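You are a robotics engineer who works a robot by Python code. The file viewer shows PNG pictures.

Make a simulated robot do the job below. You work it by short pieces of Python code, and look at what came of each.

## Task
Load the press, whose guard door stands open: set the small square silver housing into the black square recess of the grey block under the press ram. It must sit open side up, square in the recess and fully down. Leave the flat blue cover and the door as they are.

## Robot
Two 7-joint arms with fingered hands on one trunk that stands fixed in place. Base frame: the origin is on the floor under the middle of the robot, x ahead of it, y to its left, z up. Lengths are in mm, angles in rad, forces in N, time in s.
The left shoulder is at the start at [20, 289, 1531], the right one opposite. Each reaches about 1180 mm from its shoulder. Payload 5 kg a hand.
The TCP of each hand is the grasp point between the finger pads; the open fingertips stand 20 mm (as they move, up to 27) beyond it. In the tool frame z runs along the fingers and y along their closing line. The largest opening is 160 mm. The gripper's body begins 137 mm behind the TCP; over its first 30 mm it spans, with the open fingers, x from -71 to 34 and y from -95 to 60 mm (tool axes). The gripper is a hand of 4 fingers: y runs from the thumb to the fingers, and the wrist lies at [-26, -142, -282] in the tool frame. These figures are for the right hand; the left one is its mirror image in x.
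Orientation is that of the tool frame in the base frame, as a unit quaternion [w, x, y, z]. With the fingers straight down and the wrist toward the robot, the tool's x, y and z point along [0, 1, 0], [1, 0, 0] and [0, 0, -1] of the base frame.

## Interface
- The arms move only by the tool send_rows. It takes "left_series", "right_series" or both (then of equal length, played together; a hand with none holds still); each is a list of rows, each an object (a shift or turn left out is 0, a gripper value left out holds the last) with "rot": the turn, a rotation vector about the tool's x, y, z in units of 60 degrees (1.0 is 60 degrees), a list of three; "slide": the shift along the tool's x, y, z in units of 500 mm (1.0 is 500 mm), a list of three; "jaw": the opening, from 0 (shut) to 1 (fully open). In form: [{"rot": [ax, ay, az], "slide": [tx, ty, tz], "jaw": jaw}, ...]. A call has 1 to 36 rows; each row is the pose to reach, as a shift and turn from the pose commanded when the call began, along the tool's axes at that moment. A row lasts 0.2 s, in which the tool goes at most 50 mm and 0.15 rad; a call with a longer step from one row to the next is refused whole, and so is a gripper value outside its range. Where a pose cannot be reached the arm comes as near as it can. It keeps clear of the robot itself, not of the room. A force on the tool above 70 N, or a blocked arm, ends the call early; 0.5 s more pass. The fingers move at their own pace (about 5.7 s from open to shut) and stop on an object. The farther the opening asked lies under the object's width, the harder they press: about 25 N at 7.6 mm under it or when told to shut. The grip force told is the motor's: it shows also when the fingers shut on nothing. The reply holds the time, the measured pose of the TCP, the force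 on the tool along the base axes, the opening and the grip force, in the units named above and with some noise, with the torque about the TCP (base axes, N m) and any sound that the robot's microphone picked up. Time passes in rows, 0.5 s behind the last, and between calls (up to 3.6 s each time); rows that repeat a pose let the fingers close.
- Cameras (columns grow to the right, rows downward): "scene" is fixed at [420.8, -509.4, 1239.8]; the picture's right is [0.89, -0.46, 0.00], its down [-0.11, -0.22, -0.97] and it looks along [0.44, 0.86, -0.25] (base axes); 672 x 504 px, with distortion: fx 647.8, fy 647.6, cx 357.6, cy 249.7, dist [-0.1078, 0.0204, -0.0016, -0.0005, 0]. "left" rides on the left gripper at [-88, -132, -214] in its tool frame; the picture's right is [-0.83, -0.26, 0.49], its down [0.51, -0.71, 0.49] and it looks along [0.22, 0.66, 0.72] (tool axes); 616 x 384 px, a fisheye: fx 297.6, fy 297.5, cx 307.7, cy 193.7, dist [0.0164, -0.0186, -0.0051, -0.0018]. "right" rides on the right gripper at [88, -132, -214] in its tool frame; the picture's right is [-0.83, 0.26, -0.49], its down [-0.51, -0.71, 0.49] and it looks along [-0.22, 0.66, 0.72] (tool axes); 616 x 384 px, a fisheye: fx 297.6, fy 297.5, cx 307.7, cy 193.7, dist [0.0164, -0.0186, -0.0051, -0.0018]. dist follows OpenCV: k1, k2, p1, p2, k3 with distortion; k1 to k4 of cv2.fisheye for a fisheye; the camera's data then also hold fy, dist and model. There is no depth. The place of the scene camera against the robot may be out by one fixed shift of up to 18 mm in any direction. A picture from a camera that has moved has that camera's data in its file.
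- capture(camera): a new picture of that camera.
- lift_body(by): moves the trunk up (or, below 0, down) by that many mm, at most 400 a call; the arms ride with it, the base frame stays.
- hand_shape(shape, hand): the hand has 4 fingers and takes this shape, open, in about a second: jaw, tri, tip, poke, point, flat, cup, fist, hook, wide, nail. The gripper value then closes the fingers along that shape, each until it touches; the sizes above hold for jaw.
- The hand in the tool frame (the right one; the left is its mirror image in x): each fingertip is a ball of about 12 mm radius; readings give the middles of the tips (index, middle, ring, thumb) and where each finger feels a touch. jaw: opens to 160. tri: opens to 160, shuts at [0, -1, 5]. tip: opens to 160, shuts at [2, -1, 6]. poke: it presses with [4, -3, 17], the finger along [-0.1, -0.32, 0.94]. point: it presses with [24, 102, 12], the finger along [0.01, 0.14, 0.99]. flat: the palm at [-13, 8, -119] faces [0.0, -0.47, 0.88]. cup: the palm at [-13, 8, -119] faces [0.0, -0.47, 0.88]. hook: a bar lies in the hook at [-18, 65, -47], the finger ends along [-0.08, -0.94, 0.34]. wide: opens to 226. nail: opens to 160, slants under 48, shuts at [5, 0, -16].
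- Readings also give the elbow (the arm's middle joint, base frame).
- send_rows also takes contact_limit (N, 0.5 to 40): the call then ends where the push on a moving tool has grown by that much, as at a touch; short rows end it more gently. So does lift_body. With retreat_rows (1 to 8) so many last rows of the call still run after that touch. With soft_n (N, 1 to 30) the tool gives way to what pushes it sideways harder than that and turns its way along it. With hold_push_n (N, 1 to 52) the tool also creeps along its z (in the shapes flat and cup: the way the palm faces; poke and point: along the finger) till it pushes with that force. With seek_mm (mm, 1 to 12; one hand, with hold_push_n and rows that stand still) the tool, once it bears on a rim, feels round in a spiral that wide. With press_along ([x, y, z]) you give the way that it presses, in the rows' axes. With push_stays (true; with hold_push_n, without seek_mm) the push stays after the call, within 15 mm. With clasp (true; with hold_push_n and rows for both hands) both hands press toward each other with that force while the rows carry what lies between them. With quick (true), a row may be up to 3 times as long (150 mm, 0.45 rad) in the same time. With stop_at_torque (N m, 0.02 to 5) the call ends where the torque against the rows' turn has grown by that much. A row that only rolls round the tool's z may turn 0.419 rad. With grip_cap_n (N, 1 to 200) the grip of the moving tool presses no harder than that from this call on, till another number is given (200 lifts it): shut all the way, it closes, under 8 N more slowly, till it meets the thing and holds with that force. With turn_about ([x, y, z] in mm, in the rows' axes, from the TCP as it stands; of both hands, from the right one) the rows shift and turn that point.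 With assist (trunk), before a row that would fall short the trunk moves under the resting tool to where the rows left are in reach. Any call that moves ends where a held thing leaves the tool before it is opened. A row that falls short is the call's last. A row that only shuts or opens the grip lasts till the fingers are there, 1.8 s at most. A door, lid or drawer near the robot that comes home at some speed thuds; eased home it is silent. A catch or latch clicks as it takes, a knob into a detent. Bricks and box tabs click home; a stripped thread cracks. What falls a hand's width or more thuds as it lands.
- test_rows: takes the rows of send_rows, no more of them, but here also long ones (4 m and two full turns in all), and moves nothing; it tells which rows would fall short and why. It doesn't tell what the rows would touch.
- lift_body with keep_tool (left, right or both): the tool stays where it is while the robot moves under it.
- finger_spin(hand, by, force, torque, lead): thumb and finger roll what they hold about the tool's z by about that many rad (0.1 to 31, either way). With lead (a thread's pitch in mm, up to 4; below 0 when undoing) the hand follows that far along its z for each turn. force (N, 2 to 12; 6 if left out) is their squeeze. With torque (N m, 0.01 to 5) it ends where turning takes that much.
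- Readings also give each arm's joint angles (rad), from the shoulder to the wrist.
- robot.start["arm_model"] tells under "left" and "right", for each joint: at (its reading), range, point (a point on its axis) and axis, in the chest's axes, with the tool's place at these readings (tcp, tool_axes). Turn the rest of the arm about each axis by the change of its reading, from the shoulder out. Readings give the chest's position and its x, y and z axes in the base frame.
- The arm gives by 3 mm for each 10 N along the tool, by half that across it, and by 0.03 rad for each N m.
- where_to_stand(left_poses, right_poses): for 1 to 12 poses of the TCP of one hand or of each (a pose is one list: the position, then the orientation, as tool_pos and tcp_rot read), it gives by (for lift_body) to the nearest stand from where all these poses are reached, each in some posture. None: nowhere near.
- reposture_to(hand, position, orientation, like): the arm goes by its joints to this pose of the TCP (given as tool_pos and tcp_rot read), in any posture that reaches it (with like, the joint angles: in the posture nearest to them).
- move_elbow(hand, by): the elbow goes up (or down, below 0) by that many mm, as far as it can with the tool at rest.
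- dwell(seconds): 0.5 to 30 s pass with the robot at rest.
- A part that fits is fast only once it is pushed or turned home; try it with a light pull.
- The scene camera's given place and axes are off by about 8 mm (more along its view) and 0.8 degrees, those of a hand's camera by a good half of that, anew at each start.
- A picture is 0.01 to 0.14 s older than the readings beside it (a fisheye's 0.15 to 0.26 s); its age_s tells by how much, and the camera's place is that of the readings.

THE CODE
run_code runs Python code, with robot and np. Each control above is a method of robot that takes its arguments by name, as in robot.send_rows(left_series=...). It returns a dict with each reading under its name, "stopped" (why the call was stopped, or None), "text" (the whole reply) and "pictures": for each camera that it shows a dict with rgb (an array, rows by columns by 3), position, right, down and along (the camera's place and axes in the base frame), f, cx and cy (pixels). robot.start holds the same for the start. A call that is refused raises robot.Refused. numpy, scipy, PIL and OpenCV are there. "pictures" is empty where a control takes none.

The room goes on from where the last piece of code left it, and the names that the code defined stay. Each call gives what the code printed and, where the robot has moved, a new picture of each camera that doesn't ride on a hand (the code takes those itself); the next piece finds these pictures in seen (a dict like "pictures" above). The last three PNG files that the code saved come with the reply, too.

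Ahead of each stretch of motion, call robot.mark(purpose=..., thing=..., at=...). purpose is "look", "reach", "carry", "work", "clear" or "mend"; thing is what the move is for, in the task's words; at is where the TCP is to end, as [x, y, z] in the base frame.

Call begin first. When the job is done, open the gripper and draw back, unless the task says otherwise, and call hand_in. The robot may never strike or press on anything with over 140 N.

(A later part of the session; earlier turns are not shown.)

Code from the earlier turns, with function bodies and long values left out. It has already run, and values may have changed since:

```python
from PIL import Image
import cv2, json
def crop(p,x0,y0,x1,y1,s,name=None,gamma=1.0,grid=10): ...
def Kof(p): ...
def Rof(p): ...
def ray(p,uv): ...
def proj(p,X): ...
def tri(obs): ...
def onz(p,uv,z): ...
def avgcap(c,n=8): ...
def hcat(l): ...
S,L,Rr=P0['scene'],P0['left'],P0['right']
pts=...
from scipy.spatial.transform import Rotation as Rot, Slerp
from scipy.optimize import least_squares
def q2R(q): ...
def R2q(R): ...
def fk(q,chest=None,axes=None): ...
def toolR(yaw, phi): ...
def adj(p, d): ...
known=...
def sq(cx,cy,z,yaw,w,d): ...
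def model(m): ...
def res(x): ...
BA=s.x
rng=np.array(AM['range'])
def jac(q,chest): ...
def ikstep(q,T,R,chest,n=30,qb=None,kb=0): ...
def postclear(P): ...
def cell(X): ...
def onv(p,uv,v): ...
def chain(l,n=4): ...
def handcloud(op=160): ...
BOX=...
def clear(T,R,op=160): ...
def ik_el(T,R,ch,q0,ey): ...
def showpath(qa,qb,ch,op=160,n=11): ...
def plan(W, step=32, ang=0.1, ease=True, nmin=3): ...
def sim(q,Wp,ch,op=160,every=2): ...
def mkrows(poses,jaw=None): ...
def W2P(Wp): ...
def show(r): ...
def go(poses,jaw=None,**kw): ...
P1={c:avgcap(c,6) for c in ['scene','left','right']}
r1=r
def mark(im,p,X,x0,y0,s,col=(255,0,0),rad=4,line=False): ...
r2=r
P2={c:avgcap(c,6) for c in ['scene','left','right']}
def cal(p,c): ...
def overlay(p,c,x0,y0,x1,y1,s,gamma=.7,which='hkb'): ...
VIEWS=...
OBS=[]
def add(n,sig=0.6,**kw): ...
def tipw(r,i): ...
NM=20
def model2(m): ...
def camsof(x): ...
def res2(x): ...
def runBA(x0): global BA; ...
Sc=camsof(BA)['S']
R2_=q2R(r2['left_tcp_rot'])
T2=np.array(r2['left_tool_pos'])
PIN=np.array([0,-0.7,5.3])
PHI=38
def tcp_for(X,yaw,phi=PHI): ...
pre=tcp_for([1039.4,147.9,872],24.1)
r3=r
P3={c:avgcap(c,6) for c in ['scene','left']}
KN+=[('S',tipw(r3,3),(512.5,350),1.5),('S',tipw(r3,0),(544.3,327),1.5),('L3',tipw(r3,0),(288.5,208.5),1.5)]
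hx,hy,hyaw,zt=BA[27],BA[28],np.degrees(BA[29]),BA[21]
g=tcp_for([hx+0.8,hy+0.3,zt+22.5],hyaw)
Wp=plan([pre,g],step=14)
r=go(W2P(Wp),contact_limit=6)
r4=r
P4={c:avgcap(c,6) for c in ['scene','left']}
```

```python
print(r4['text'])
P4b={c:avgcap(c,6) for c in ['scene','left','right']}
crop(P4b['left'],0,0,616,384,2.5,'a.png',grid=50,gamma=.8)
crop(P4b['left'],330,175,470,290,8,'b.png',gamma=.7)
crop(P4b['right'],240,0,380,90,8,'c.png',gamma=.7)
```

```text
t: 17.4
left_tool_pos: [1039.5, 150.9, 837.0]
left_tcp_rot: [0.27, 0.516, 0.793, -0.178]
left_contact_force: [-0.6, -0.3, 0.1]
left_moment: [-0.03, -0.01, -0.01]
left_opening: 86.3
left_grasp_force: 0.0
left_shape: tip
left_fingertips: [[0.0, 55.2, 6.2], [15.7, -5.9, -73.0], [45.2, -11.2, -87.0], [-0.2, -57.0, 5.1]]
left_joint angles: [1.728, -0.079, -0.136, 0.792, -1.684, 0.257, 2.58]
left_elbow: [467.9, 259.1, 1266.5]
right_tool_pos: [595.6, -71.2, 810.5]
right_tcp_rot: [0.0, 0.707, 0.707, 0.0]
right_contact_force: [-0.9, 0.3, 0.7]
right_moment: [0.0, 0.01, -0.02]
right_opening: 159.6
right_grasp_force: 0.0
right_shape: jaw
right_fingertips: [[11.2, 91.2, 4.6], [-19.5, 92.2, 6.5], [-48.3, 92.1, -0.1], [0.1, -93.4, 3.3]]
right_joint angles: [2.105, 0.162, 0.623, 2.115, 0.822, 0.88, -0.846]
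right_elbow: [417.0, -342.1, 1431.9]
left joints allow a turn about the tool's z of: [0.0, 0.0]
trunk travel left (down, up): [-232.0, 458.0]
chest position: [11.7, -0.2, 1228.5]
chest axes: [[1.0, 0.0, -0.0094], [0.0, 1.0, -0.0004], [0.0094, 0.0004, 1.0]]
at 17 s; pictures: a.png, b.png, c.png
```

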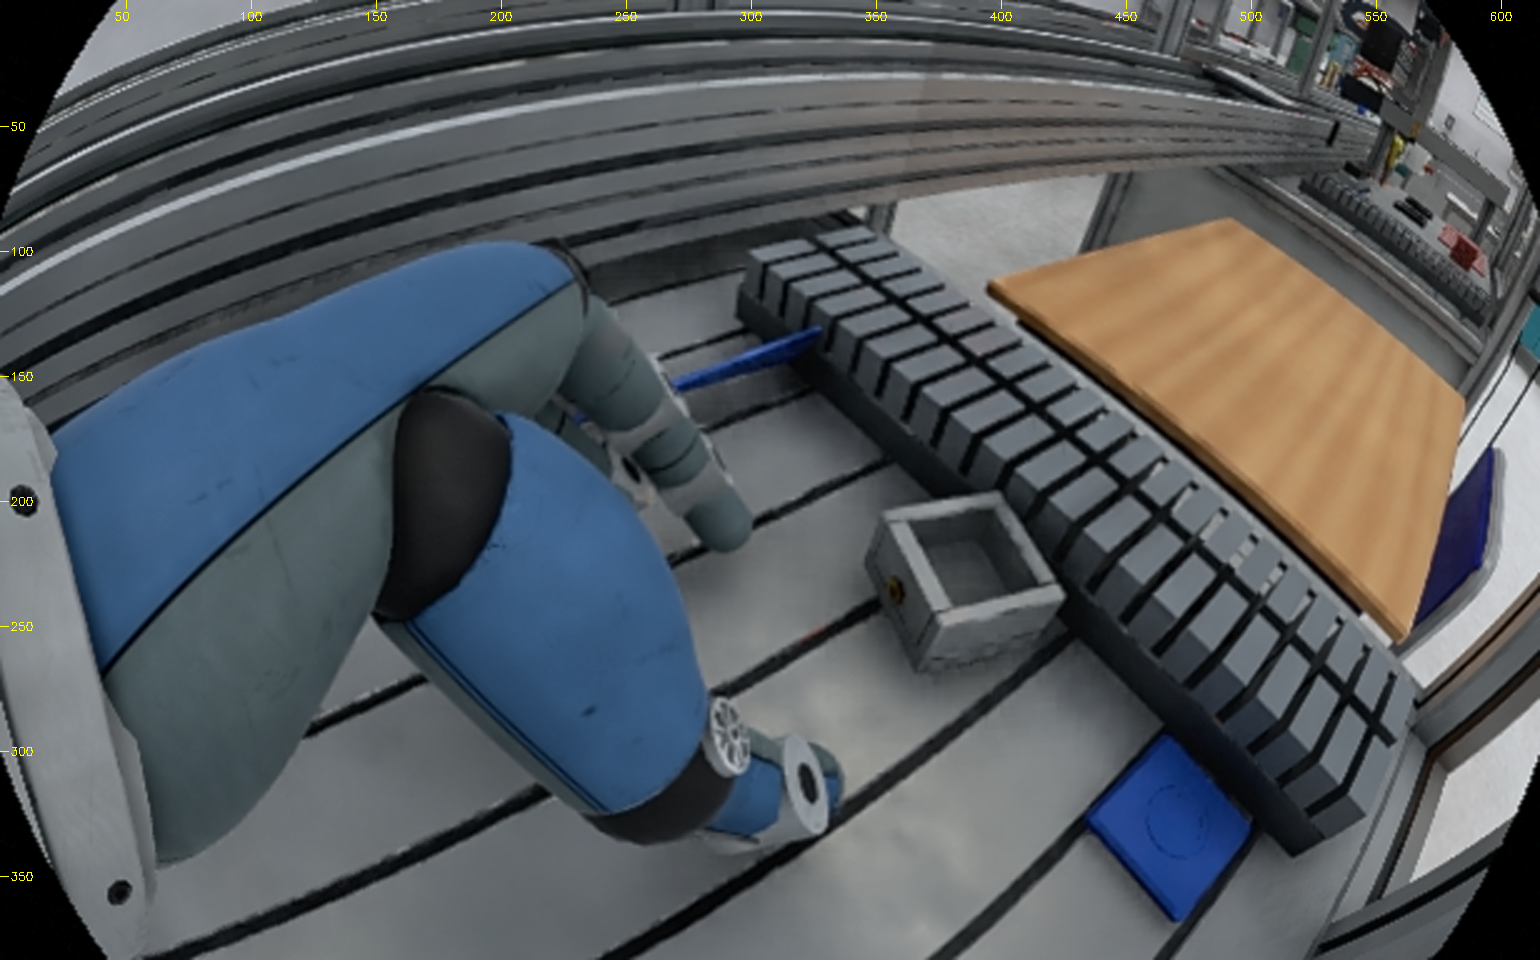

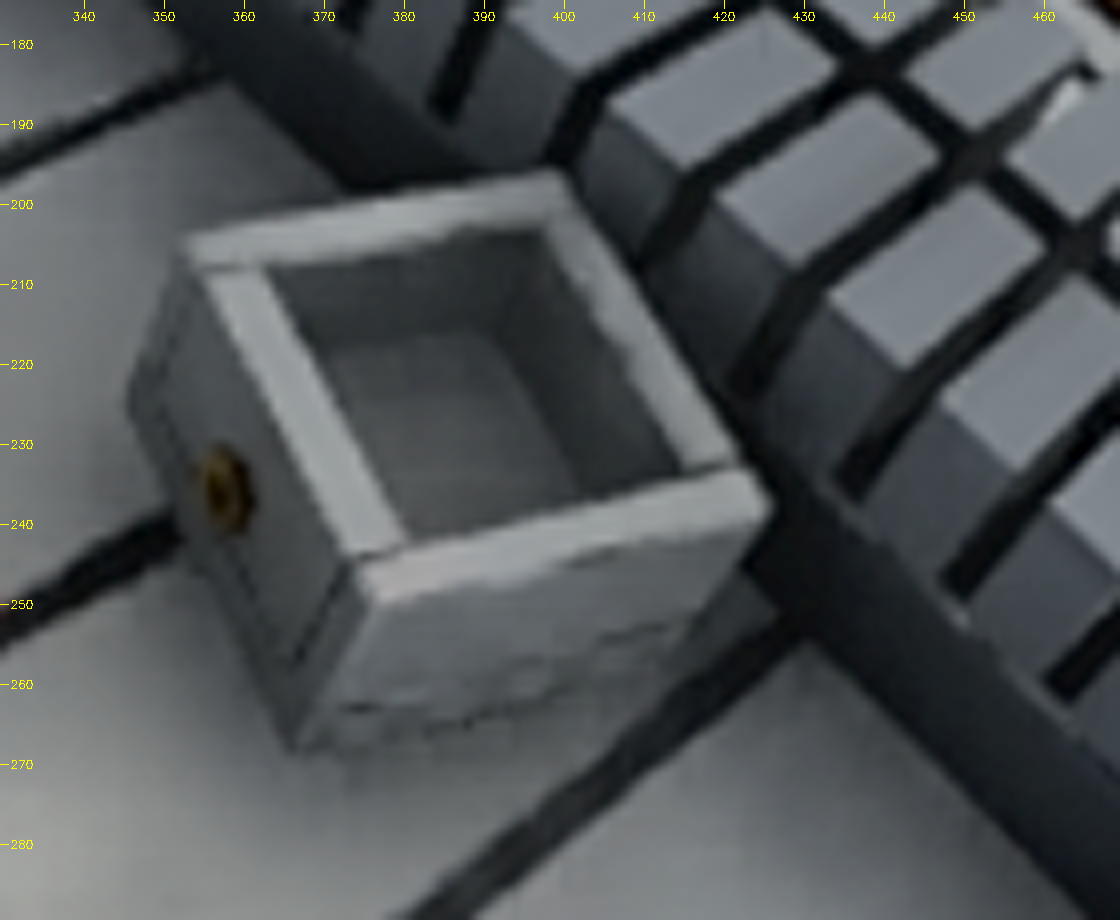

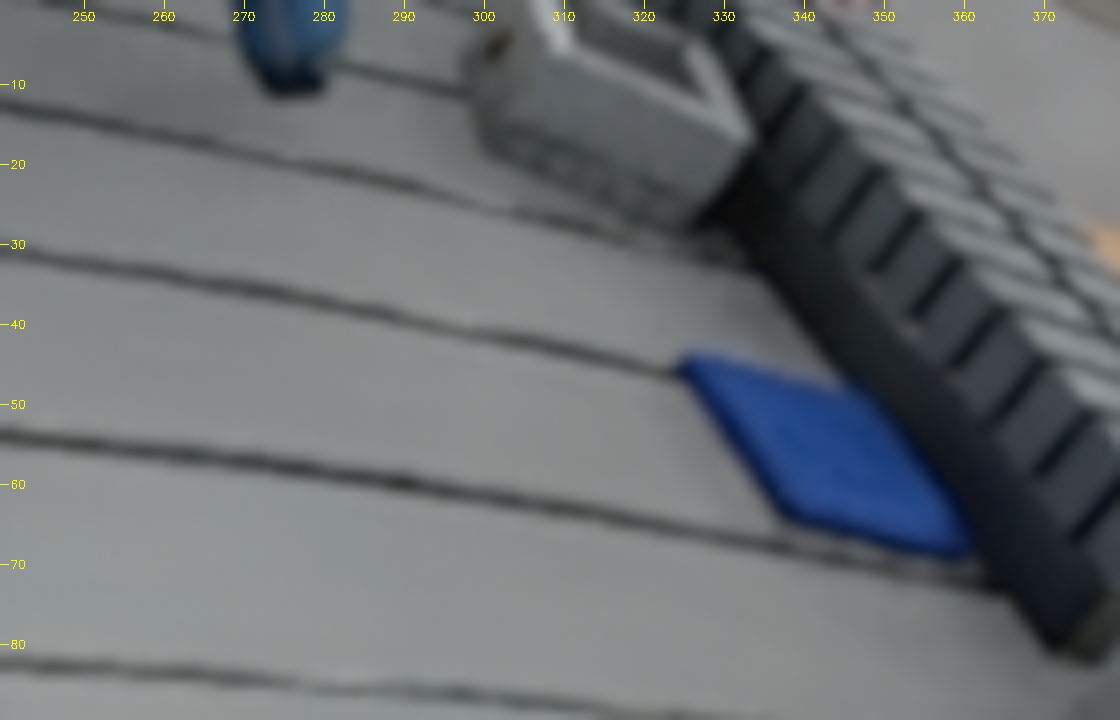

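```python
VIEWS['L4']=('left',P4b['left']);VIEWS['R4']=('right',P4b['right'])
add('L4',gBL=(352,204),gBR=(399.5,195.5),gFR=(426.5,238),gFL=(377,250.3),gFL0=(366,269),gBL0=(345.3,225))
add('L4',1.0,cBL=(434.5,326.5),cBR=(466,293),cFR=(500.5,329.5),cFL=(471,367))
add('R4',1.0,gFL=(309,5.7),gFR=(334,17),gFR0=(324,29.5),gFL0=(301,18),cBL=(324.5,43.7),cBR=(347,49.5),cFR=(360.5,68.5),cFL=(337.5,63))
add('S',gFL=(565.3,372.3),gFL0=(563.7,393.7))
_m2=model2
def model2(m):
    o=_m2(m)
    for k,v in sq(m[20],m[21],m[3]+m[13],m[22],m[12],m[12]).items(): o['g'+k]=v
    for k,v in sq(m[20],m[21],m[3],m[22],m[12],m[12]).items(): o['g'+k+'0']=v
    return o
x0=np.r_[BA[:38],1085,75,.42];NM=23
runBA(x0);print(BA[38:41],np.degrees(BA[40]))
cs=camsof(BA);o=model2(BA[18:41])
print([(n,k,(proj(cs[n],o[k])-uv).round(1).tolist()) for n,k,uv,s in OBS[-20:]])
print('housing',[cell(o['g'+k]) for k in ['FL','FR','BR','BL']])
print('duct foot',[cell(onz(cs['L4'],uv,808)) for uv in [(296,127),(359,185),(430,254),(517,342)]])
gx,gy,gyaw,zt=BA[38],BA[39],np.degrees(BA[40]),BA[21]
g2=tcp_for([gx+0.3,gy+0.3,zt+22],gyaw)
BOX['duct']=([485,-270,800],[560,115,860])
Wp=plan([g,g2],step=16)
print(robot.test_rows(left_series=mkrows(W2P(Wp)))['text'])
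chN=np.array(r4['chest position'])
print(fk(r4['left_joint angles'],chN)[0]-r4['left_tool_pos'])
sim(np.array(r4['left_joint angles']),Wp,chN+[6,0,-6],86)
d=g2[:3]-g[:3];print('move along pinch line',d@toolR(gyaw,38)[:,1],np.linalg.norm(d))
```

```text
59.83735488135757 292
[[ -5.792   5.095 -20.382  -0.002   0.      0.005]
 [  3.443   1.488   2.699  -0.009   0.005   0.003]
 [  3.684   2.528   2.349  -0.003   0.006   0.003]]
cx 814.134±1.268; cy 441.732±1.083; yaw 0.785±0.004; zt 807.670±1.255; bw 137.068±0.603; bd 105.203±0.790; bh 53.693±0.715; kw 83.804±0.518; kh 13.346±0.570; hx 1039.342±1.232; hy 148.133±0.873; hyaw 0.416±0.007; hw 58.210±0.351; hh 34.122±0.481; rz 1029.850±1.261; ccx 994.718±1.412; ccy -28.814±1.077; cyaw 0.750±0.007; cw 58.625±0.411; ch 4.775±1.090
[('S', [-0.5, -0.9]), ('S', [-1.1, -0.6]), ('S', [0.4, 0.8]), ('S', [-0.6, 0.7]), ('S', [0.2, -0.1]), ('S', [1.0, -1.2]), ('S', [1.1, 2.3]), ('L2', [0.5, 1.1]), ('S', [-0.2, -0.8]), ('S', [0.3, 0.1]), ('L3', [-0.1, -0.1])]
[1089.434   67.899    0.454] 26.03778759566355
[('L4', 'gBL', [0.5, -0.2]), ('L4', 'gBR', [-0.2, 0.5]), ('L4', 'gFR', [-0.5, -0.2]), ('L4', 'gFL', [0.0, 0.4]), ('L4', 'gFL0', [0.5, 0.3]), ('L4', 'gBL0', [-0.2, -0.4]), ('L4', 'cBL', [-0.3, -1.4]), ('L4', 'cBR', [0.2, -0.7]), ('L4', 'cFR', [-0.1, 0.6]), ('L4', 'cFL', [0.7, 0.6]), ('R4', 'gFL', [-0.4, -0.2]), ('R4', 'gFR', [-0.5, -0.1]), ('R4', 'gFR0', [0.7, -0.1]), ('R4', 'gFL0', [-0.8, 0.8]), ('R4', 'cBL', [-0.1, -0.6]), ('R4', 'cBR', [-0.2, -0.1]), ('R4', 'cFR', [0.4, 0.3]), ('R4', 'cFL', [0.9, 0.2]), ('S', 'gFL', [0.5, -0.6]), ('S', 'gFL0', [-0.1, -0.4])]
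housing [array([423.917, -92.475, 841.792]), array([ 478.861, -111.698,  841.792]), array([498.085, -56.754, 841.792]), array([443.14 , -37.531, 841.792])]
duct foot [array([503.848, 141.867, 808.   ]), array([501.046,   0.187, 808.   ]), array([ 498.756, -122.519,  808.   ]), array([ 499.728, -269.024,  808.   ])]
left hand would fall short: row 4, 5, 6, 7, 8 (row 4: joint 7 at its end (1 is at the shoulder); short by 7.0 mm and 0.0 rad; the last pose is in reach with the trunk moved by -100.0 mm; with assist the robot looks for a place from which the rows are in reach)
left fingertips at the last pose, as now bent (base frame): [[1139.0, 92.0, 830.0], [1057.0, 120.0, 883.0], [1039.0, 146.0, 876.0], [1038.0, 43.0, 831.0]]
[-9.651 -3.581  8.756]
0 [1042.  147.  835.   24.   38.] [ 1.69 -0.1  -0.2   0.73 -1.73  0.28  2.69] el [ 472.  250. 1244.] post 124 [(9, 'table'), (41, 'valve')] 
2 [1056.  125.  834.   25.   38.] [ 1.63 -0.15 -0.33  0.61 -1.82  0.31  2.94] el [ 471.  230. 1216.] post 140 [(9, 'table'), (46, 'duct')] 
4 [1072.   98.  834.   25.   38.] [ 1.47 -0.22 -0.86  0.38 -1.63  0.44  3.  ] el [ 464.  213. 1159.] post 154 [(9, 'table'), (16, 'duct')] ERR
6 [1086.   76.  834.   26.   38.] [ 1.4  -0.18 -1.14  0.18 -1.63  0.47  3.  ] el [ 462.  236. 1132.] post 136 [(-9, 'duct'), (9, 'table')] ERR
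7 [1089.   71.  834.   26.   38.] [ 1.41 -0.22 -1.12  0.26 -1.58  0.47  3.  ] el [ 461.  218. 1139.] post 150 [(-12, 'duct'), (8, 'table')] ERR
move along pinch line 9.343823779034816 94.1020364716392
at 17 s; pictures: scene
```

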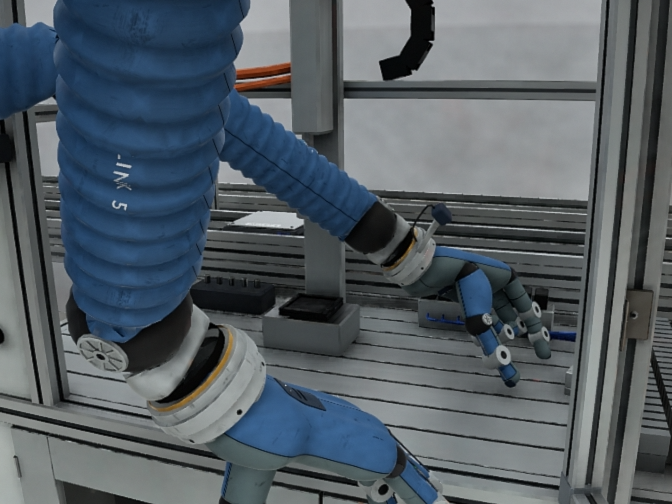

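```python
BOX['duct']=([500,-270,800],[560,142,860])
def handcloud(op=160):
    h=op/2+12
    c=[chain([[26,-142,-282,50],[26,-105,-235,44]]),np.array([[-88,-132,-214,24]])]
    for x in (-10,22,55): c.append(chain([[x,-80,-195,27],[x,50,-135,25]],6))
    c.append(chain([[-14,55,-130,18],[-5,40+.55*h,-59,18],[-2,h+6,-19,17],[0,h,6,12]]))
    c.append(chain([[18,55,-130,18],[17,44,-49,18],[16,0,-50,17],[16,-6,-73,12]]))
    c.append(chain([[55,50,-135,18],[50,38,-58,18],[47,-4,-63,17],[45,-11,-87,12]]))
    c.append(chain([[0,-55,-150,30],[0,-40-.5*h,-80,22],[0,-h-14,-30,19],[0,-h,4,12]]))
    return np.vstack(c)
q4=np.array(r4['left_joint angles']);off=np.array(r4['left_tool_pos'])-fk(q4,chN)[0]
for phi in (38,42,45):
  for dy in (0,3):
    gg=tcp_for([gx,gy,zt+23],gyaw+dy,phi)
    for dz in (0,-60,-100,-140):
        q=q4.copy()
        for s in np.linspace(0,1,6)[1:]: q,e=ikstep(q,g[:3],toolR(g[3],g[4]),chN+off+[0,0,dz*s])
        qa=q.copy()
        for w in plan([g,gg],step=16): q,e=ikstep(q,w[:3],toolR(w[3],w[4]),chN+off+[0,0,dz])
        P=fk(q,chN+[0,0,dz])[2]
        print(phi,dy,dz,qa[[3,6]].round(2),q.round(2),round(e,4),P[3].round(),round(postclear(P)),clear(gg[:3],toolR(gg[3],phi),80)[:2])
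    print(robot.test_rows(left_series=mkrows(W2P(plan([g,gg],step=16))))['text'].split('\n')[0])
```

```text
38 0 0 [0.79 2.6 ] [ 1.41 -0.21 -1.17  0.21 -1.59  0.47  3.  ] 0.4687 [ 456.  225. 1144.] 145 [(7, 'table'), (9, 'duct')]
38 0 -60 [0.86 2.69] [ 1.49 -0.23 -1.15  0.25 -1.61  0.54  3.  ] 0.4435 [ 460.  217. 1118.] 152 [(7, 'table'), (9, 'duct')]
38 0 -100 [0.9  2.77] [ 1.56 -0.28 -1.1   0.37 -1.59  0.57  3.  ] 0.3867 [ 458.  194. 1110.] 169 [(7, 'table'), (9, 'duct')]
38 0 -140 [0.91 2.85] [ 1.62 -0.3  -1.09  0.42 -1.59  0.61  3.  ] 0.3786 [ 457.  185. 1095.] 177 [(7, 'table'), (9, 'duct')]
left hand would fall short: row 4, 5, 6, 7, 8 (row 4: joint 7 at its end (1 is at the shoulder); short by 8.0 mm and 0.0 rad; the last pose is in reach with the trunk moved by -100.0 mm; with assist the robot looks for a place from which the rows are in reach)
38 3 0 [0.79 2.6 ] [ 1.4  -0.22 -1.26  0.2  -1.61  0.47  3.  ] 0.5499 [ 456.  223. 1144.] 147 [(7, 'table'), (12, 'duct')]
38 3 -60 [0.86 2.69] [ 1.5  -0.28 -1.17  0.35 -1.6   0.51  3.  ] 0.4628 [ 456.  192. 1126.] 171 [(7, 'table'), (12, 'duct')]
38 3 -100 [0.9  2.77] [ 1.57 -0.32 -1.12  0.44 -1.59  0.55  3.  ] 0.4204 [ 454.  174. 1116.] 185 [(7, 'table'), (12, 'duct')]
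38 3 -140 [0.91 2.85] [ 1.63 -0.34 -1.13  0.48 -1.59  0.59  3.  ] 0.4189 [ 452.  167. 1099.] 190 [(7, 'table'), (12, 'duct')]
left hand would fall short: row 4, 5, 6, 7, 8 (row 4: joint 7 at its end (1 is at the shoulder); short by 10.0 mm and 0.017 rad; the last pose is in reach with the trunk moved by -100.0 mm; with assist the robot looks for a place from which the rows are in reach)
42 0 0 [0.79 2.6 ] [ 1.4  -0.19 -1.01  0.21 -1.6   0.42  3.  ] 0.3704 [ 455.  233. 1136.] 140 [(7, 'table'), (9, 'duct')]
42 0 -60 [0.86 2.69] [ 1.54 -0.26 -0.86  0.42 -1.58  0.45  3.  ] 0.2441 [ 458.  196. 1135.] 168 [(7, 'table'), (9, 'duct')]
42 0 -100 [0.9  2.77] [ 1.62 -0.29 -0.84  0.5  -1.58  0.48  3.  ] 0.2227 [ 456.  184. 1128.] 178 [(7, 'table'), (9, 'duct')]
42 0 -140 [0.91 2.85] [ 1.68 -0.31 -0.85  0.54 -1.58  0.53  3.  ] 0.2351 [ 454.  176. 1114.] 184 [(7, 'table'), (9, 'duct')]
left hand would fall short: row 5, 6, 7, 8 (row 5: joint 7 at its end (1 is at the shoulder); short by 14.0 mm and 0.017 rad; the last pose is in reach with the trunk moved by -100.0 mm; with assist the robot looks for a place from which the rows are in reach)
42 3 0 [0.79 2.6 ] [ 1.41 -0.23 -1.03  0.28 -1.6   0.39  3.  ] 0.4097 [ 454.  214. 1143.] 155 [(7, 'table'), (12, 'duct')]
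42 3 -60 [0.86 2.69] [ 1.57 -0.3  -0.86  0.5  -1.58  0.42  3.  ] 0.2663 [ 454.  178. 1146.] 182 [(7, 'table'), (12, 'duct')]
42 3 -100 [0.9  2.77] [ 1.64 -0.33 -0.85  0.56 -1.58  0.45  3.  ] 0.2572 [ 452.  167. 1136.] 190 [(7, 'table'), (12, 'duct')]
42 3 -140 [0.91 2.85] [ 1.69 -0.35 -0.87  0.6  -1.57  0.5   3.  ] 0.2749 [ 449.  160. 1119.] 196 [(7, 'table'), (12, 'duct')]
left hand would fall short: row 5, 6, 7, 8 (row 5: joint 7 at its end (1 is at the shoulder); short by 14.0 mm and 0.017 rad; the last pose is in reach with the trunk moved by -50.0 mm; with assist the robot looks for a place from which the rows are in reach)
45 0 0 [0.79 2.6 ] [ 1.41 -0.18 -0.83  0.23 -1.6   0.38  3.  ] 0.2688 [ 455.  232. 1134.] 140 [(7, 'table'), (9, 'duct')]
45 0 -60 [0.86 2.69] [ 1.58 -0.24 -0.63  0.48 -1.59  0.39  3.  ] 0.1107 [ 460.  201. 1147.] 164 [(7, 'table'), (9, 'duct')]
45 0 -100 [0.9  2.77] [ 1.66 -0.26 -0.63  0.56 -1.59  0.42  3.  ] 0.1042 [ 458.  191. 1141.] 172 [(7, 'table'), (9, 'duct')]
45 0 -140 [0.91 2.85] [ 1.72 -0.28 -0.67  0.6  -1.58  0.46  3.  ] 0.1281 [ 454.  182. 1127.] 179 [(7, 'table'), (9, 'duct')]
left hand would fall short: row 5, 6, 7, 8 (row 5: joint 7 at its end (1 is at the shoulder); short by 4.0 mm and 0.0 rad; the last pose is in reach with the trunk moved by -50.0 mm; with assist the robot looks for a place from which the rows are in reach)
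45 3 0 [0.79 2.6 ] [ 1.45 -0.23 -0.77  0.36 -1.58  0.33  3.  ] 0.2257 [ 455.  207. 1153.] 160 [(7, 'table'), (12, 'duct')]
45 3 -60 [0.86 2.69] [ 1.61 -0.27 -0.62  0.55 -1.58  0.34  3.  ] 0.1173 [ 457.  185. 1160.] 176 [(7, 'table'), (12, 'duct')]
45 3 -100 [0.9  2.77] [ 1.68 -0.29 -0.63  0.62 -1.58  0.37  3.  ] 0.1245 [ 454.  176. 1151.] 184 [(7, 'table'), (12, 'duct')]
45 3 -140 [0.91 2.85] [ 1.74 -0.32 -0.67  0.66 -1.57  0.42  3.  ] 0.1572 [ 450.  167. 1135.] 191 [(7, 'table'), (12, 'duct')]
left hand would fall short: row 6, 7, 8 (row 6: joint 7 at its end (1 is at the shoulder); short by 14.0 mm and 0.017 rad; the last pose is in reach with the trunk moved by -50.0 mm; with assist the robot looks for a place from which the rows are in reach)
at 17 s; pictures: scene
```

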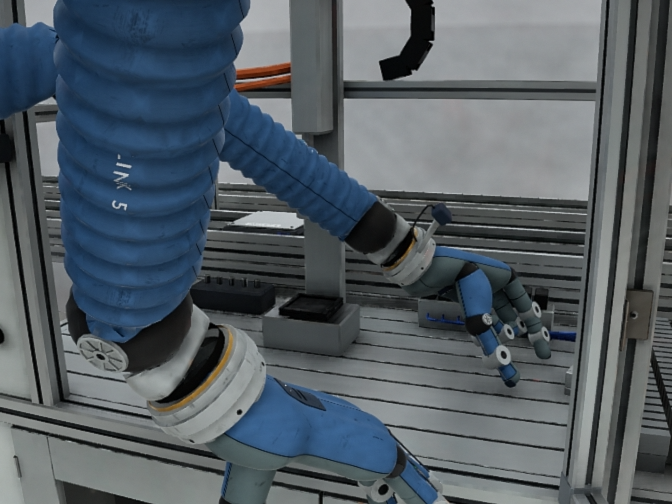

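```python
def ik_min7(T,R,ch,q0):
    lo=rng[:,0]+.01;hi=rng[:,1]-.01;hi[6]=5
    def f(q):
        t,r,P,_=fk(q,ch);return np.r_[t-T,300*Rot.from_matrix(R@r.T).as_rotvec(),0.6*(q[6]-2)]
    s=least_squares(f,np.clip(q0,lo+.01,hi-.01),bounds=(lo,hi));return s.x,np.abs(s.fun[:6]).max()
for phi in (38,42,46,50):
  for dy in (-4,0):
    gg=tcp_for([gx,gy,zt+23],gyaw+dy,phi)
    for dz in (0,-50,-100):
        q,e=ik_min7(gg[:3],toolR(gg[3],phi),chN+off+[0,0,dz],[1.6,-.25,-.6,.5,-1.6,.4,2.9])
        P=fk(q,chN+[0,0,dz])[2]
        print(phi,dy,dz,q.round(2),round(e,2),P[3].round(),round(postclear(P)),clear(gg[:3],toolR(gg[3],phi),80)[:2])
```

```text
38 -4 0 [ 1.4  -0.18 -1.07  0.16 -1.62  0.47  3.49] 10.74 [ 456.  238. 1135.] 136 [(6, 'duct'), (7, 'table')]
38 -4 -50 [ 1.45 -0.18 -1.19  0.16 -1.55  0.54  3.53] 4.31 [ 461.  238. 1112.] 135 [(6, 'duct'), (7, 'table')]
38 -4 -100 [ 1.51 -0.19 -1.2   0.17 -1.55  0.61  3.56] 0.17 [ 464.  236. 1089.] 136 [(6, 'duct'), (7, 'table')]
38 0 0 [ 1.38 -0.2  -1.26  0.16 -1.57  0.46  3.66] 6.18 [ 455.  231. 1136.] 142 [(7, 'table'), (9, 'duct')]
38 0 -50 [ 1.46 -0.23 -1.23  0.23 -1.57  0.53  3.62] 0.04 [ 459.  217. 1117.] 151 [(7, 'table'), (9, 'duct')]
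38 0 -100 [ 1.57 -0.3  -1.1   0.41 -1.57  0.56  3.48] 0.01 [ 456.  184. 1112.] 178 [(7, 'table'), (9, 'duct')]
42 -4 0 [ 1.37 -0.16 -1.15  0.16 -1.4   0.45  3.38] 8.42 [ 455.  244. 1128.] 130 [(6, 'duct'), (7, 'table')]
42 -4 -50 [ 1.44 -0.16 -1.08  0.16 -1.51  0.51  3.44] 1.41 [ 460.  245. 1105.] 130 [(6, 'duct'), (7, 'table')]
42 -4 -100 [ 1.58 -0.23 -0.88  0.37 -1.57  0.54  3.29] 0.01 [ 461.  210. 1109.] 157 [(6, 'duct'), (7, 'table')]
42 0 0 [ 1.38 -0.18 -1.13  0.16 -1.54  0.42  3.55] 3.01 [ 454.  237. 1129.] 136 [(7, 'table'), (9, 'duct')]
42 0 -50 [ 1.52 -0.26 -0.89  0.39 -1.57  0.45  3.34] 0.01 [ 457.  198. 1135.] 166 [(7, 'table'), (9, 'duct')]
42 0 -100 [ 1.62 -0.29 -0.84  0.51 -1.57  0.48  3.29] 0.01 [ 456.  181. 1128.] 179 [(7, 'table'), (9, 'duct')]
46 -4 0 [ 1.37 -0.14 -1.01  0.16 -1.36  0.43  3.26] 6.84 [ 454.  251. 1121.] 125 [(6, 'duct'), (7, 'table')]
46 -4 -50 [ 1.48 -0.17 -0.76  0.27 -1.57  0.47  3.22] 0.02 [ 461.  236. 1113.] 137 [(6, 'duct'), (7, 'table')]
46 -4 -100 [ 1.61 -0.21 -0.64  0.45 -1.57  0.49  3.11] 0.01 [ 462.  213. 1121.] 154 [(6, 'duct'), (7, 'table')]
46 0 0 [ 1.37 -0.16 -0.97  0.17 -1.51  0.39  3.4 ] 0.63 [ 453.  243. 1121.] 132 [(7, 'table'), (9, 'duct')]
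46 0 -50 [ 1.57 -0.23 -0.6   0.46 -1.57  0.38  3.1 ] 0.01 [ 460.  205. 1149.] 160 [(7, 'table'), (9, 'duct')]
46 0 -100 [ 1.67 -0.25 -0.58  0.57 -1.57  0.41  3.08] 0.01 [ 458.  193. 1144.] 170 [(7, 'table'), (9, 'duct')]
50 -4 0 [ 1.35 -0.13 -0.9   0.16 -1.29  0.42  3.12] 6.03 [ 452.  256. 1113.] 120 [(4, 'table'), (6, 'duct')]
50 -4 -50 [ 1.51 -0.14 -0.5   0.33 -1.57  0.43  3.01] 0.01 [ 462.  239. 1120.] 134 [(4, 'table'), (6, 'duct')]
50 -4 -100 [ 1.64 -0.17 -0.42  0.5  -1.57  0.44  2.93] 0.01 [ 464.  227. 1128.] 143 [(4, 'table'), (6, 'duct')]
50 0 0 [ 1.41 -0.15 -0.55  0.27 -1.57  0.33  3.08] 0.03 [ 455.  237. 1131.] 136 [(4, 'table'), (9, 'duct')]
50 0 -50 [ 1.59 -0.16 -0.3   0.51 -1.57  0.31  2.85] 0.01 [ 464.  225. 1157.] 145 [(4, 'table'), (9, 'duct')]
50 0 -100 [ 1.7  -0.18 -0.3   0.61 -1.57  0.33  2.86] 0.01 [ 462.  218. 1154.] 151 [(4, 'table'), (9, 'duct')]
at 17 s; pictures: none, as the robot has not moved
```

```python
def handover(p,rr,x0,y0,x1,y1,s):
    im=crop(p,x0,y0,x1,y1,s,gamma=.65);hc=handcloud(rr['left_opening']);X=hc[:,:3]@q2R(rr['left_tcp_rot']).T+rr['left_tool_pos']
    for c in ([17,44,-49,18],[16,0,-50,17],[50,38,-58,18],[47,-4,-63,17],[0,rr['left_opening']/2+12,6,12]):
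        X=q2R(rr['left_tcp_rot'])@c[:3]+rr['left_tool_pos'];uv=(proj(cs['S'],X)-[x0,y0]+.5)*s
        cv2.circle(im,(int(uv[0]),int(uv[1])),int(c[3]*648/np.linalg.norm(X-cs['S']['position'])*s),(255,0,0) if c[0]>40 else (0,255,0),1)
    return im
Image.fromarray(hcat([handover(P1['scene'],r1,410,50,530,140,7),handover(P2['scene'],r2,405,270,520,380,7)])).save('a.png')
def toolR(yaw,phi,th=0):
    a=np.radians(yaw);y=np.array([np.cos(a),np.sin(a),0]);z0=np.array([0,0,-1.]);x0=np.cross(y,z0)
    f=np.radians(phi);z=z0*np.cos(f)-x0*np.sin(f);x=np.cross(y,z)
    return Rot.from_rotvec(-x0*np.radians(th)).as_matrix()@np.c_[x,y,z]
def tcp_for(X,yaw,phi,th=0): return np.r_[np.array(X)-toolR(yaw,phi,th)@PIN,yaw,phi,th]
def W2P(Wp): return [(w[:3],toolR(*w[3:])) for w in Wp]
print(toolR(26,45,3)[:,1])
for phi in (42,45,47):
  for th in (0,2,4):
    gg=tcp_for([gx,gy,zt+23],gyaw,phi,th)
    for dz in (0,-50,-100):
        q,e=ik_min7(gg[:3],toolR(*gg[3:]),chN+off+[0,0,dz],[1.6,-.25,-.6,.5,-1.6,.4,2.9])
        P=fk(q,chN+[0,0,dz])[2]
        print(phi,th,dz,q.round(2),round(e,2),P[3].round(),round(postclear(P)),clear(gg[:3],toolR(*gg[3:]),80)[:2])
```

```text
[0.898 0.438 0.052]
42 0 0 [ 1.38 -0.18 -1.13  0.16 -1.54  0.42  3.55] 3.01 [ 454.  237. 1129.] 136 [(7, 'table'), (9, 'duct')]
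42 0 -50 [ 1.52 -0.26 -0.89  0.39 -1.57  0.45  3.34] 0.01 [ 457.  198. 1135.] 166 [(7, 'table'), (9, 'duct')]
42 0 -100 [ 1.62 -0.29 -0.84  0.51 -1.57  0.48  3.29] 0.01 [ 456.  181. 1128.] 179 [(7, 'table'), (9, 'duct')]
42 2 0 [ 1.39 -0.2  -1.02  0.22 -1.56  0.38  3.44] 0.05 [ 454.  225. 1133.] 146 [(7, 'table'), (9, 'duct')]
42 2 -50 [ 1.56 -0.27 -0.75  0.47 -1.57  0.38  3.18] 0.01 [ 457.  189. 1150.] 174 [(7, 'table'), (9, 'duct')]
42 2 -100 [ 1.66 -0.3  -0.73  0.57 -1.57  0.42  3.17] 0.01 [ 454.  176. 1141.] 184 [(7, 'table'), (9, 'duct')]
42 4 0 [ 1.46 -0.24 -0.75  0.36 -1.57  0.31  3.16] 0.02 [ 454.  204. 1154.] 162 [(5, 'table'), (9, 'duct')]
42 4 -50 [ 1.6  -0.27 -0.6   0.53 -1.57  0.31  3.02] 0.01 [ 457.  187. 1163.] 175 [(5, 'table'), (9, 'duct')]
42 4 -100 [ 1.69 -0.29 -0.6   0.62 -1.57  0.35  3.03] 0.01 [ 454.  176. 1153.] 184 [(5, 'table'), (9, 'duct')]
45 0 0 [ 1.37 -0.17 -1.02  0.16 -1.51  0.4   3.44] 1.14 [ 453.  242. 1123.] 133 [(7, 'table'), (9, 'duct')]
45 0 -50 [ 1.56 -0.24 -0.67  0.45 -1.57  0.39  3.16] 0.01 [ 459.  202. 1146.] 163 [(7, 'table'), (9, 'duct')]
45 0 -100 [ 1.66 -0.27 -0.65  0.55 -1.57  0.43  3.14] 0.01 [ 458.  189. 1140.] 173 [(7, 'table'), (9, 'duct')]
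45 2 0 [ 1.44 -0.2  -0.71  0.31 -1.57  0.33  3.17] 0.02 [ 455.  219. 1144.] 150 [(7, 'table'), (9, 'duct')]
45 2 -50 [ 1.59 -0.23 -0.52  0.51 -1.57  0.33  2.99] 0.01 [ 460.  201. 1160.] 164 [(7, 'table'), (9, 'duct')]
45 2 -100 [ 1.69 -0.25 -0.51  0.61 -1.57  0.36  3.  ] 0.01 [ 457.  190. 1153.] 172 [(7, 'table'), (9, 'duct')]
45 4 0 [ 1.49 -0.2  -0.47  0.4  -1.57  0.25  2.92] 0.01 [ 458.  215. 1162.] 153 [(5, 'table'), (9, 'duct')]
45 4 -50 [ 1.63 -0.2  -0.33  0.56 -1.57  0.25  2.79] 0.01 [ 462.  209. 1173.] 158 [(5, 'table'), (9, 'duct')]
45 4 -100 [ 1.73 -0.22 -0.35  0.65 -1.57  0.28  2.83] 0.01 [ 458.  199. 1165.] 166 [(5, 'table'), (9, 'duct')]
47 0 0 [ 1.38 -0.16 -0.86  0.18 -1.55  0.37  3.35] 0.19 [ 453.  242. 1121.] 132 [(7, 'table'), (9, 'duct')]
47 0 -50 [ 1.58 -0.21 -0.53  0.48 -1.57  0.36  3.04] 0.01 [ 461.  209. 1152.] 157 [(7, 'table'), (9, 'duct')]
47 0 -100 [ 1.68 -0.24 -0.51  0.58 -1.57  0.39  3.03] 0.01 [ 459.  198. 1147.] 166 [(7, 'table'), (9, 'duct')]
47 2 0 [ 1.45 -0.18 -0.53  0.34 -1.57  0.3   3.02] 0.02 [ 457.  223. 1149.] 147 [(7, 'table'), (9, 'duct')]
47 2 -50 [ 1.61 -0.19 -0.35  0.53 -1.57  0.29  2.85] 0.01 [ 462.  214. 1165.] 154 [(7, 'table'), (9, 'duct')]
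47 2 -100 [ 1.71 -0.21 -0.36  0.63 -1.57  0.32  2.87] 0.01 [ 460.  205. 1159.] 161 [(7, 'table'), (9, 'duct')]
47 4 0 [ 1.5  -0.16 -0.28  0.42 -1.57  0.22  2.75] 0.01 [ 460.  226. 1164.] 144 [(5, 'table'), (9, 'duct')]
47 4 -50 [ 1.64 -0.14 -0.13  0.58 -1.57  0.2   2.62] 0.01 [ 465.  228. 1175.] 142 [(5, 'table'), (9, 'duct')]
47 4 -100 [ 1.74 -0.16 -0.17  0.67 -1.57  0.23  2.67] 0.01 [ 462.  220. 1170.] 149 [(5, 'table'), (9, 'duct')]
at 17 s; pictures: a.png
```

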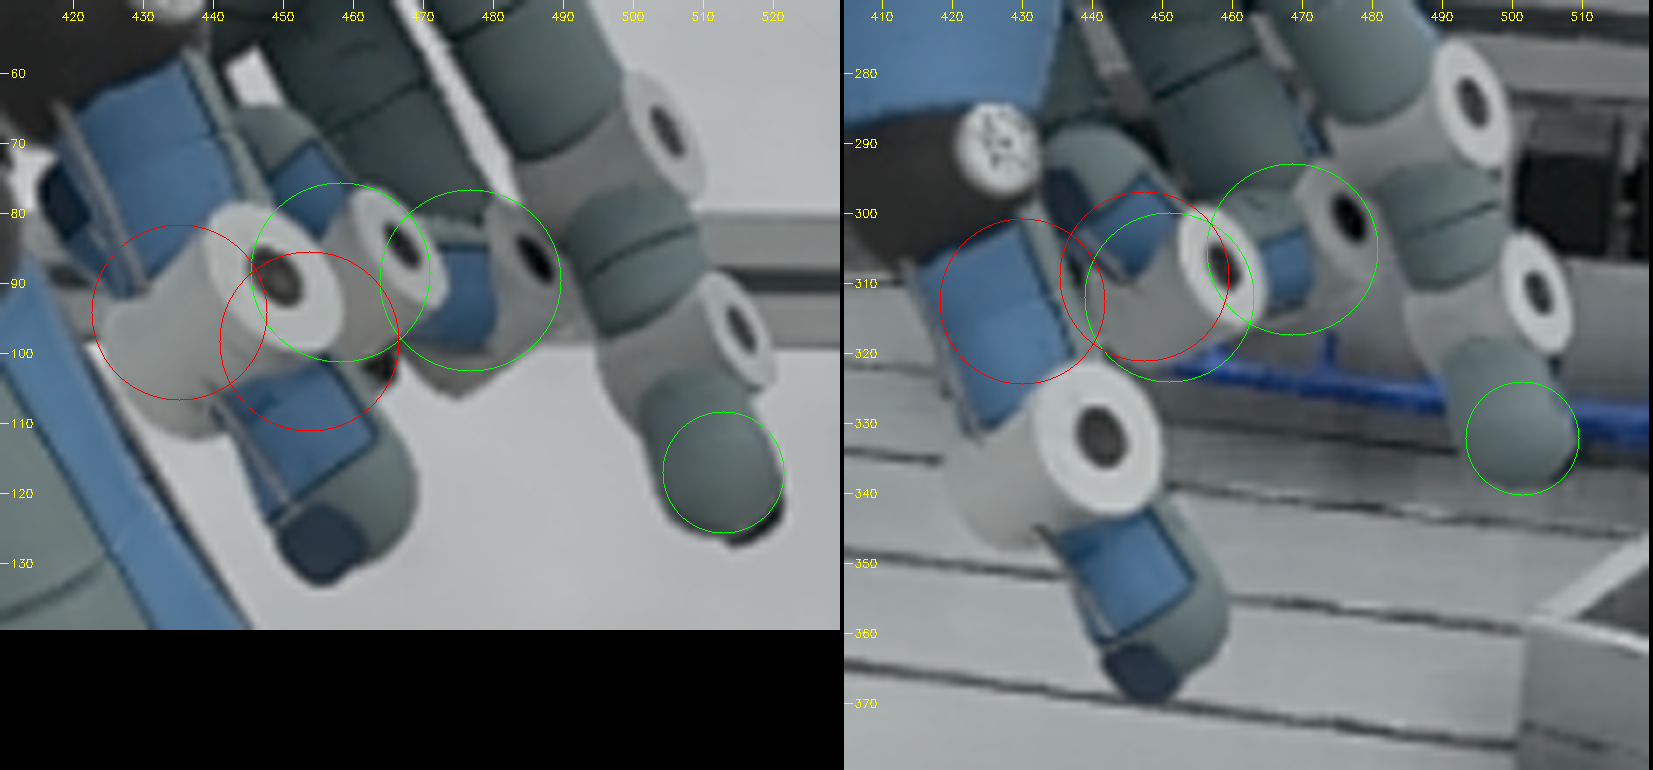

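```python
BOX['table']=([-500,-340,700],[560,300,808]);C=np.array([814.1,441.7,0]);yw=0.785
V=np.array([np.cos(yw),np.sin(yw),0]);U=np.array([np.sin(yw),-np.cos(yw),0])
BOX.update({'ram':([-21,-21,1023],[21,21,1038]),'block':([-69,-53,808],[69,53,861.4]),'nest':([-42,-42,861],[42,42,874.7]),'duct':([498,-270,800],[560,142,860])})
def sim(q,Wp,ch,op=160,every=2):
    for i,w in enumerate(Wp):
        R=toolR(*w[3:]);q,e=ikstep(q,w[:3],R,ch);P=fk(q,ch)[2]
        if i%every==0 or i==len(Wp)-1: print(i,w.round(),q.round(2),'el',P[3].round(),'post',round(postclear(P)),clear(w[:3],R,op)[:2],'ERR' if e>1e-3 else '')
    return q
g6=np.r_[g,0]
for phi,th in [(50,0),(52,0),(50,1.5),(52,1.5),(50,3),(48,3)]:
    gg=tcp_for([gx,gy,zt+22],gyaw,phi,th)
    Wp=plan([g6,gg],step=16)
    q=q4.copy()
    for w in Wp: q,e=ikstep(q,w[:3],toolR(*w[3:]),chN+off)
    print(phi,th,q.round(2),round(e,4),fk(q,chN)[2][3].round(),clear(gg[:3],toolR(*gg[3:]),80)[:2],robot.test_rows(left_series=mkrows(W2P(Wp)))['text'].split('\n')[0])
```

```text
50 0 [ 1.43 -0.13 -0.39  0.27 -1.71  0.31  3.  ] 0.0579 [ 456.  240. 1133.] [(6, 'table'), (9, 'duct')] left hand would fall short: row 7, 8 (row 7: joint 7 at its end (1 is at the shoulder); short by 12.0 mm and 0.017 rad; the last pose is in reach with the trunk moved by -50.0 mm; with assist the robot looks for a place from which the rows are in reach)
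52 0 [ 1.43 -0.11 -0.22  0.28 -1.75  0.29  2.96] 0.0002 [ 456.  246. 1132.] [(3, 'table'), (9, 'duct')] left hand would fall short: row 7, 8 (row 7: joint 7 at its end (1 is at the shoulder); short by 7.0 mm and 0.017 rad; the last pose is in reach with the trunk moved by -50.0 mm; with assist the robot looks for a place from which the rows are in reach)
50 1.5 [ 1.46 -0.12 -0.2   0.34 -1.73  0.26  2.88] 0.0002 [ 458.  240. 1147.] [(7, 'table'), (9, 'duct')] left hand would fall short: row 8 (row 8: joint 7 at its end (1 is at the shoulder); short by 7.0 mm and 0.017 rad; the last pose is in reach with the trunk moved by -50.0 mm; with assist the robot looks for a place from which the rows are in reach)
52 1.5 [ 1.46 -0.1  -0.11  0.35 -1.66  0.25  2.75] 0.0002 [ 458.  246. 1144.] [(4, 'table'), (9, 'duct')] left hand would fall short: row 8 (row 8: joint 7 at its end (1 is at the shoulder); short by 6.0 mm and 0.017 rad; the last pose is in reach with the trunk moved by -50.0 mm; with assist the robot looks for a place from which the rows are in reach)
50 3 [ 1.48 -0.11 -0.08  0.4  -1.64  0.22  2.67] 0.0001 [ 460.  242. 1156.] [(8, 'table'), (9, 'duct')] every row is in reach
48 3 [ 1.49 -0.13 -0.18  0.39 -1.71  0.22  2.82] 0.0002 [ 460.  235. 1158.] [(8, 'table'), (9, 'duct')] left hand would fall short: row 8 (row 8: joint 7 at its end (1 is at the shoulder); short by 6.0 mm and 0.0 rad; the last pose is in reach with the trunk moved by -50.0 mm; with assist the robot looks for a place from which the rows are in reach)
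at 17 s; pictures: scene
```

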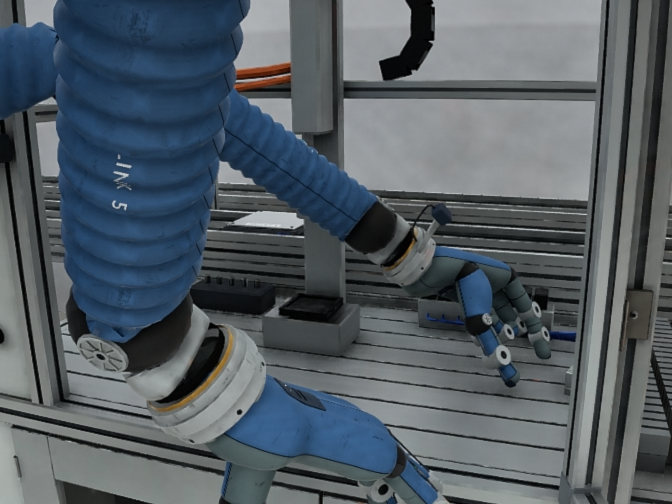

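```python
def avgf(c,n=16):
    return np.mean([robot.capture(camera=c)['pictures'][c]['rgb'].astype(float) for i in range(n)],0)
F=avgf('scene',24)
def cropf(F,x0,y0,x1,y1,s,lo=0,hi=60,g=.7):
    p={'rgb':(np.clip((F-lo)/(hi-lo),0,1)**g*255).astype(np.uint8)};return crop(p,x0,y0,x1,y1,s,grid=5)
im=cropf(F,272,286,350,326,20,0,50);im2=im.copy()
o=model2(BA[18:41]);zk=o['kFL'][2]
for w,z,col in [(83.8,zk,(255,0,0)),(68,zk,(0,255,0)),(68,zk-7,(0,128,255))]:
    mark(im2,cs['S'],list(sq(814.1,441.7,z,.785,w,w).values()),272,286,20,col,line=True)
Image.fromarray(np.vstack([im,im2])).save('a.png');print(zk)
```

```text
874.7088645637457
at 17 s; pictures: a.png
```

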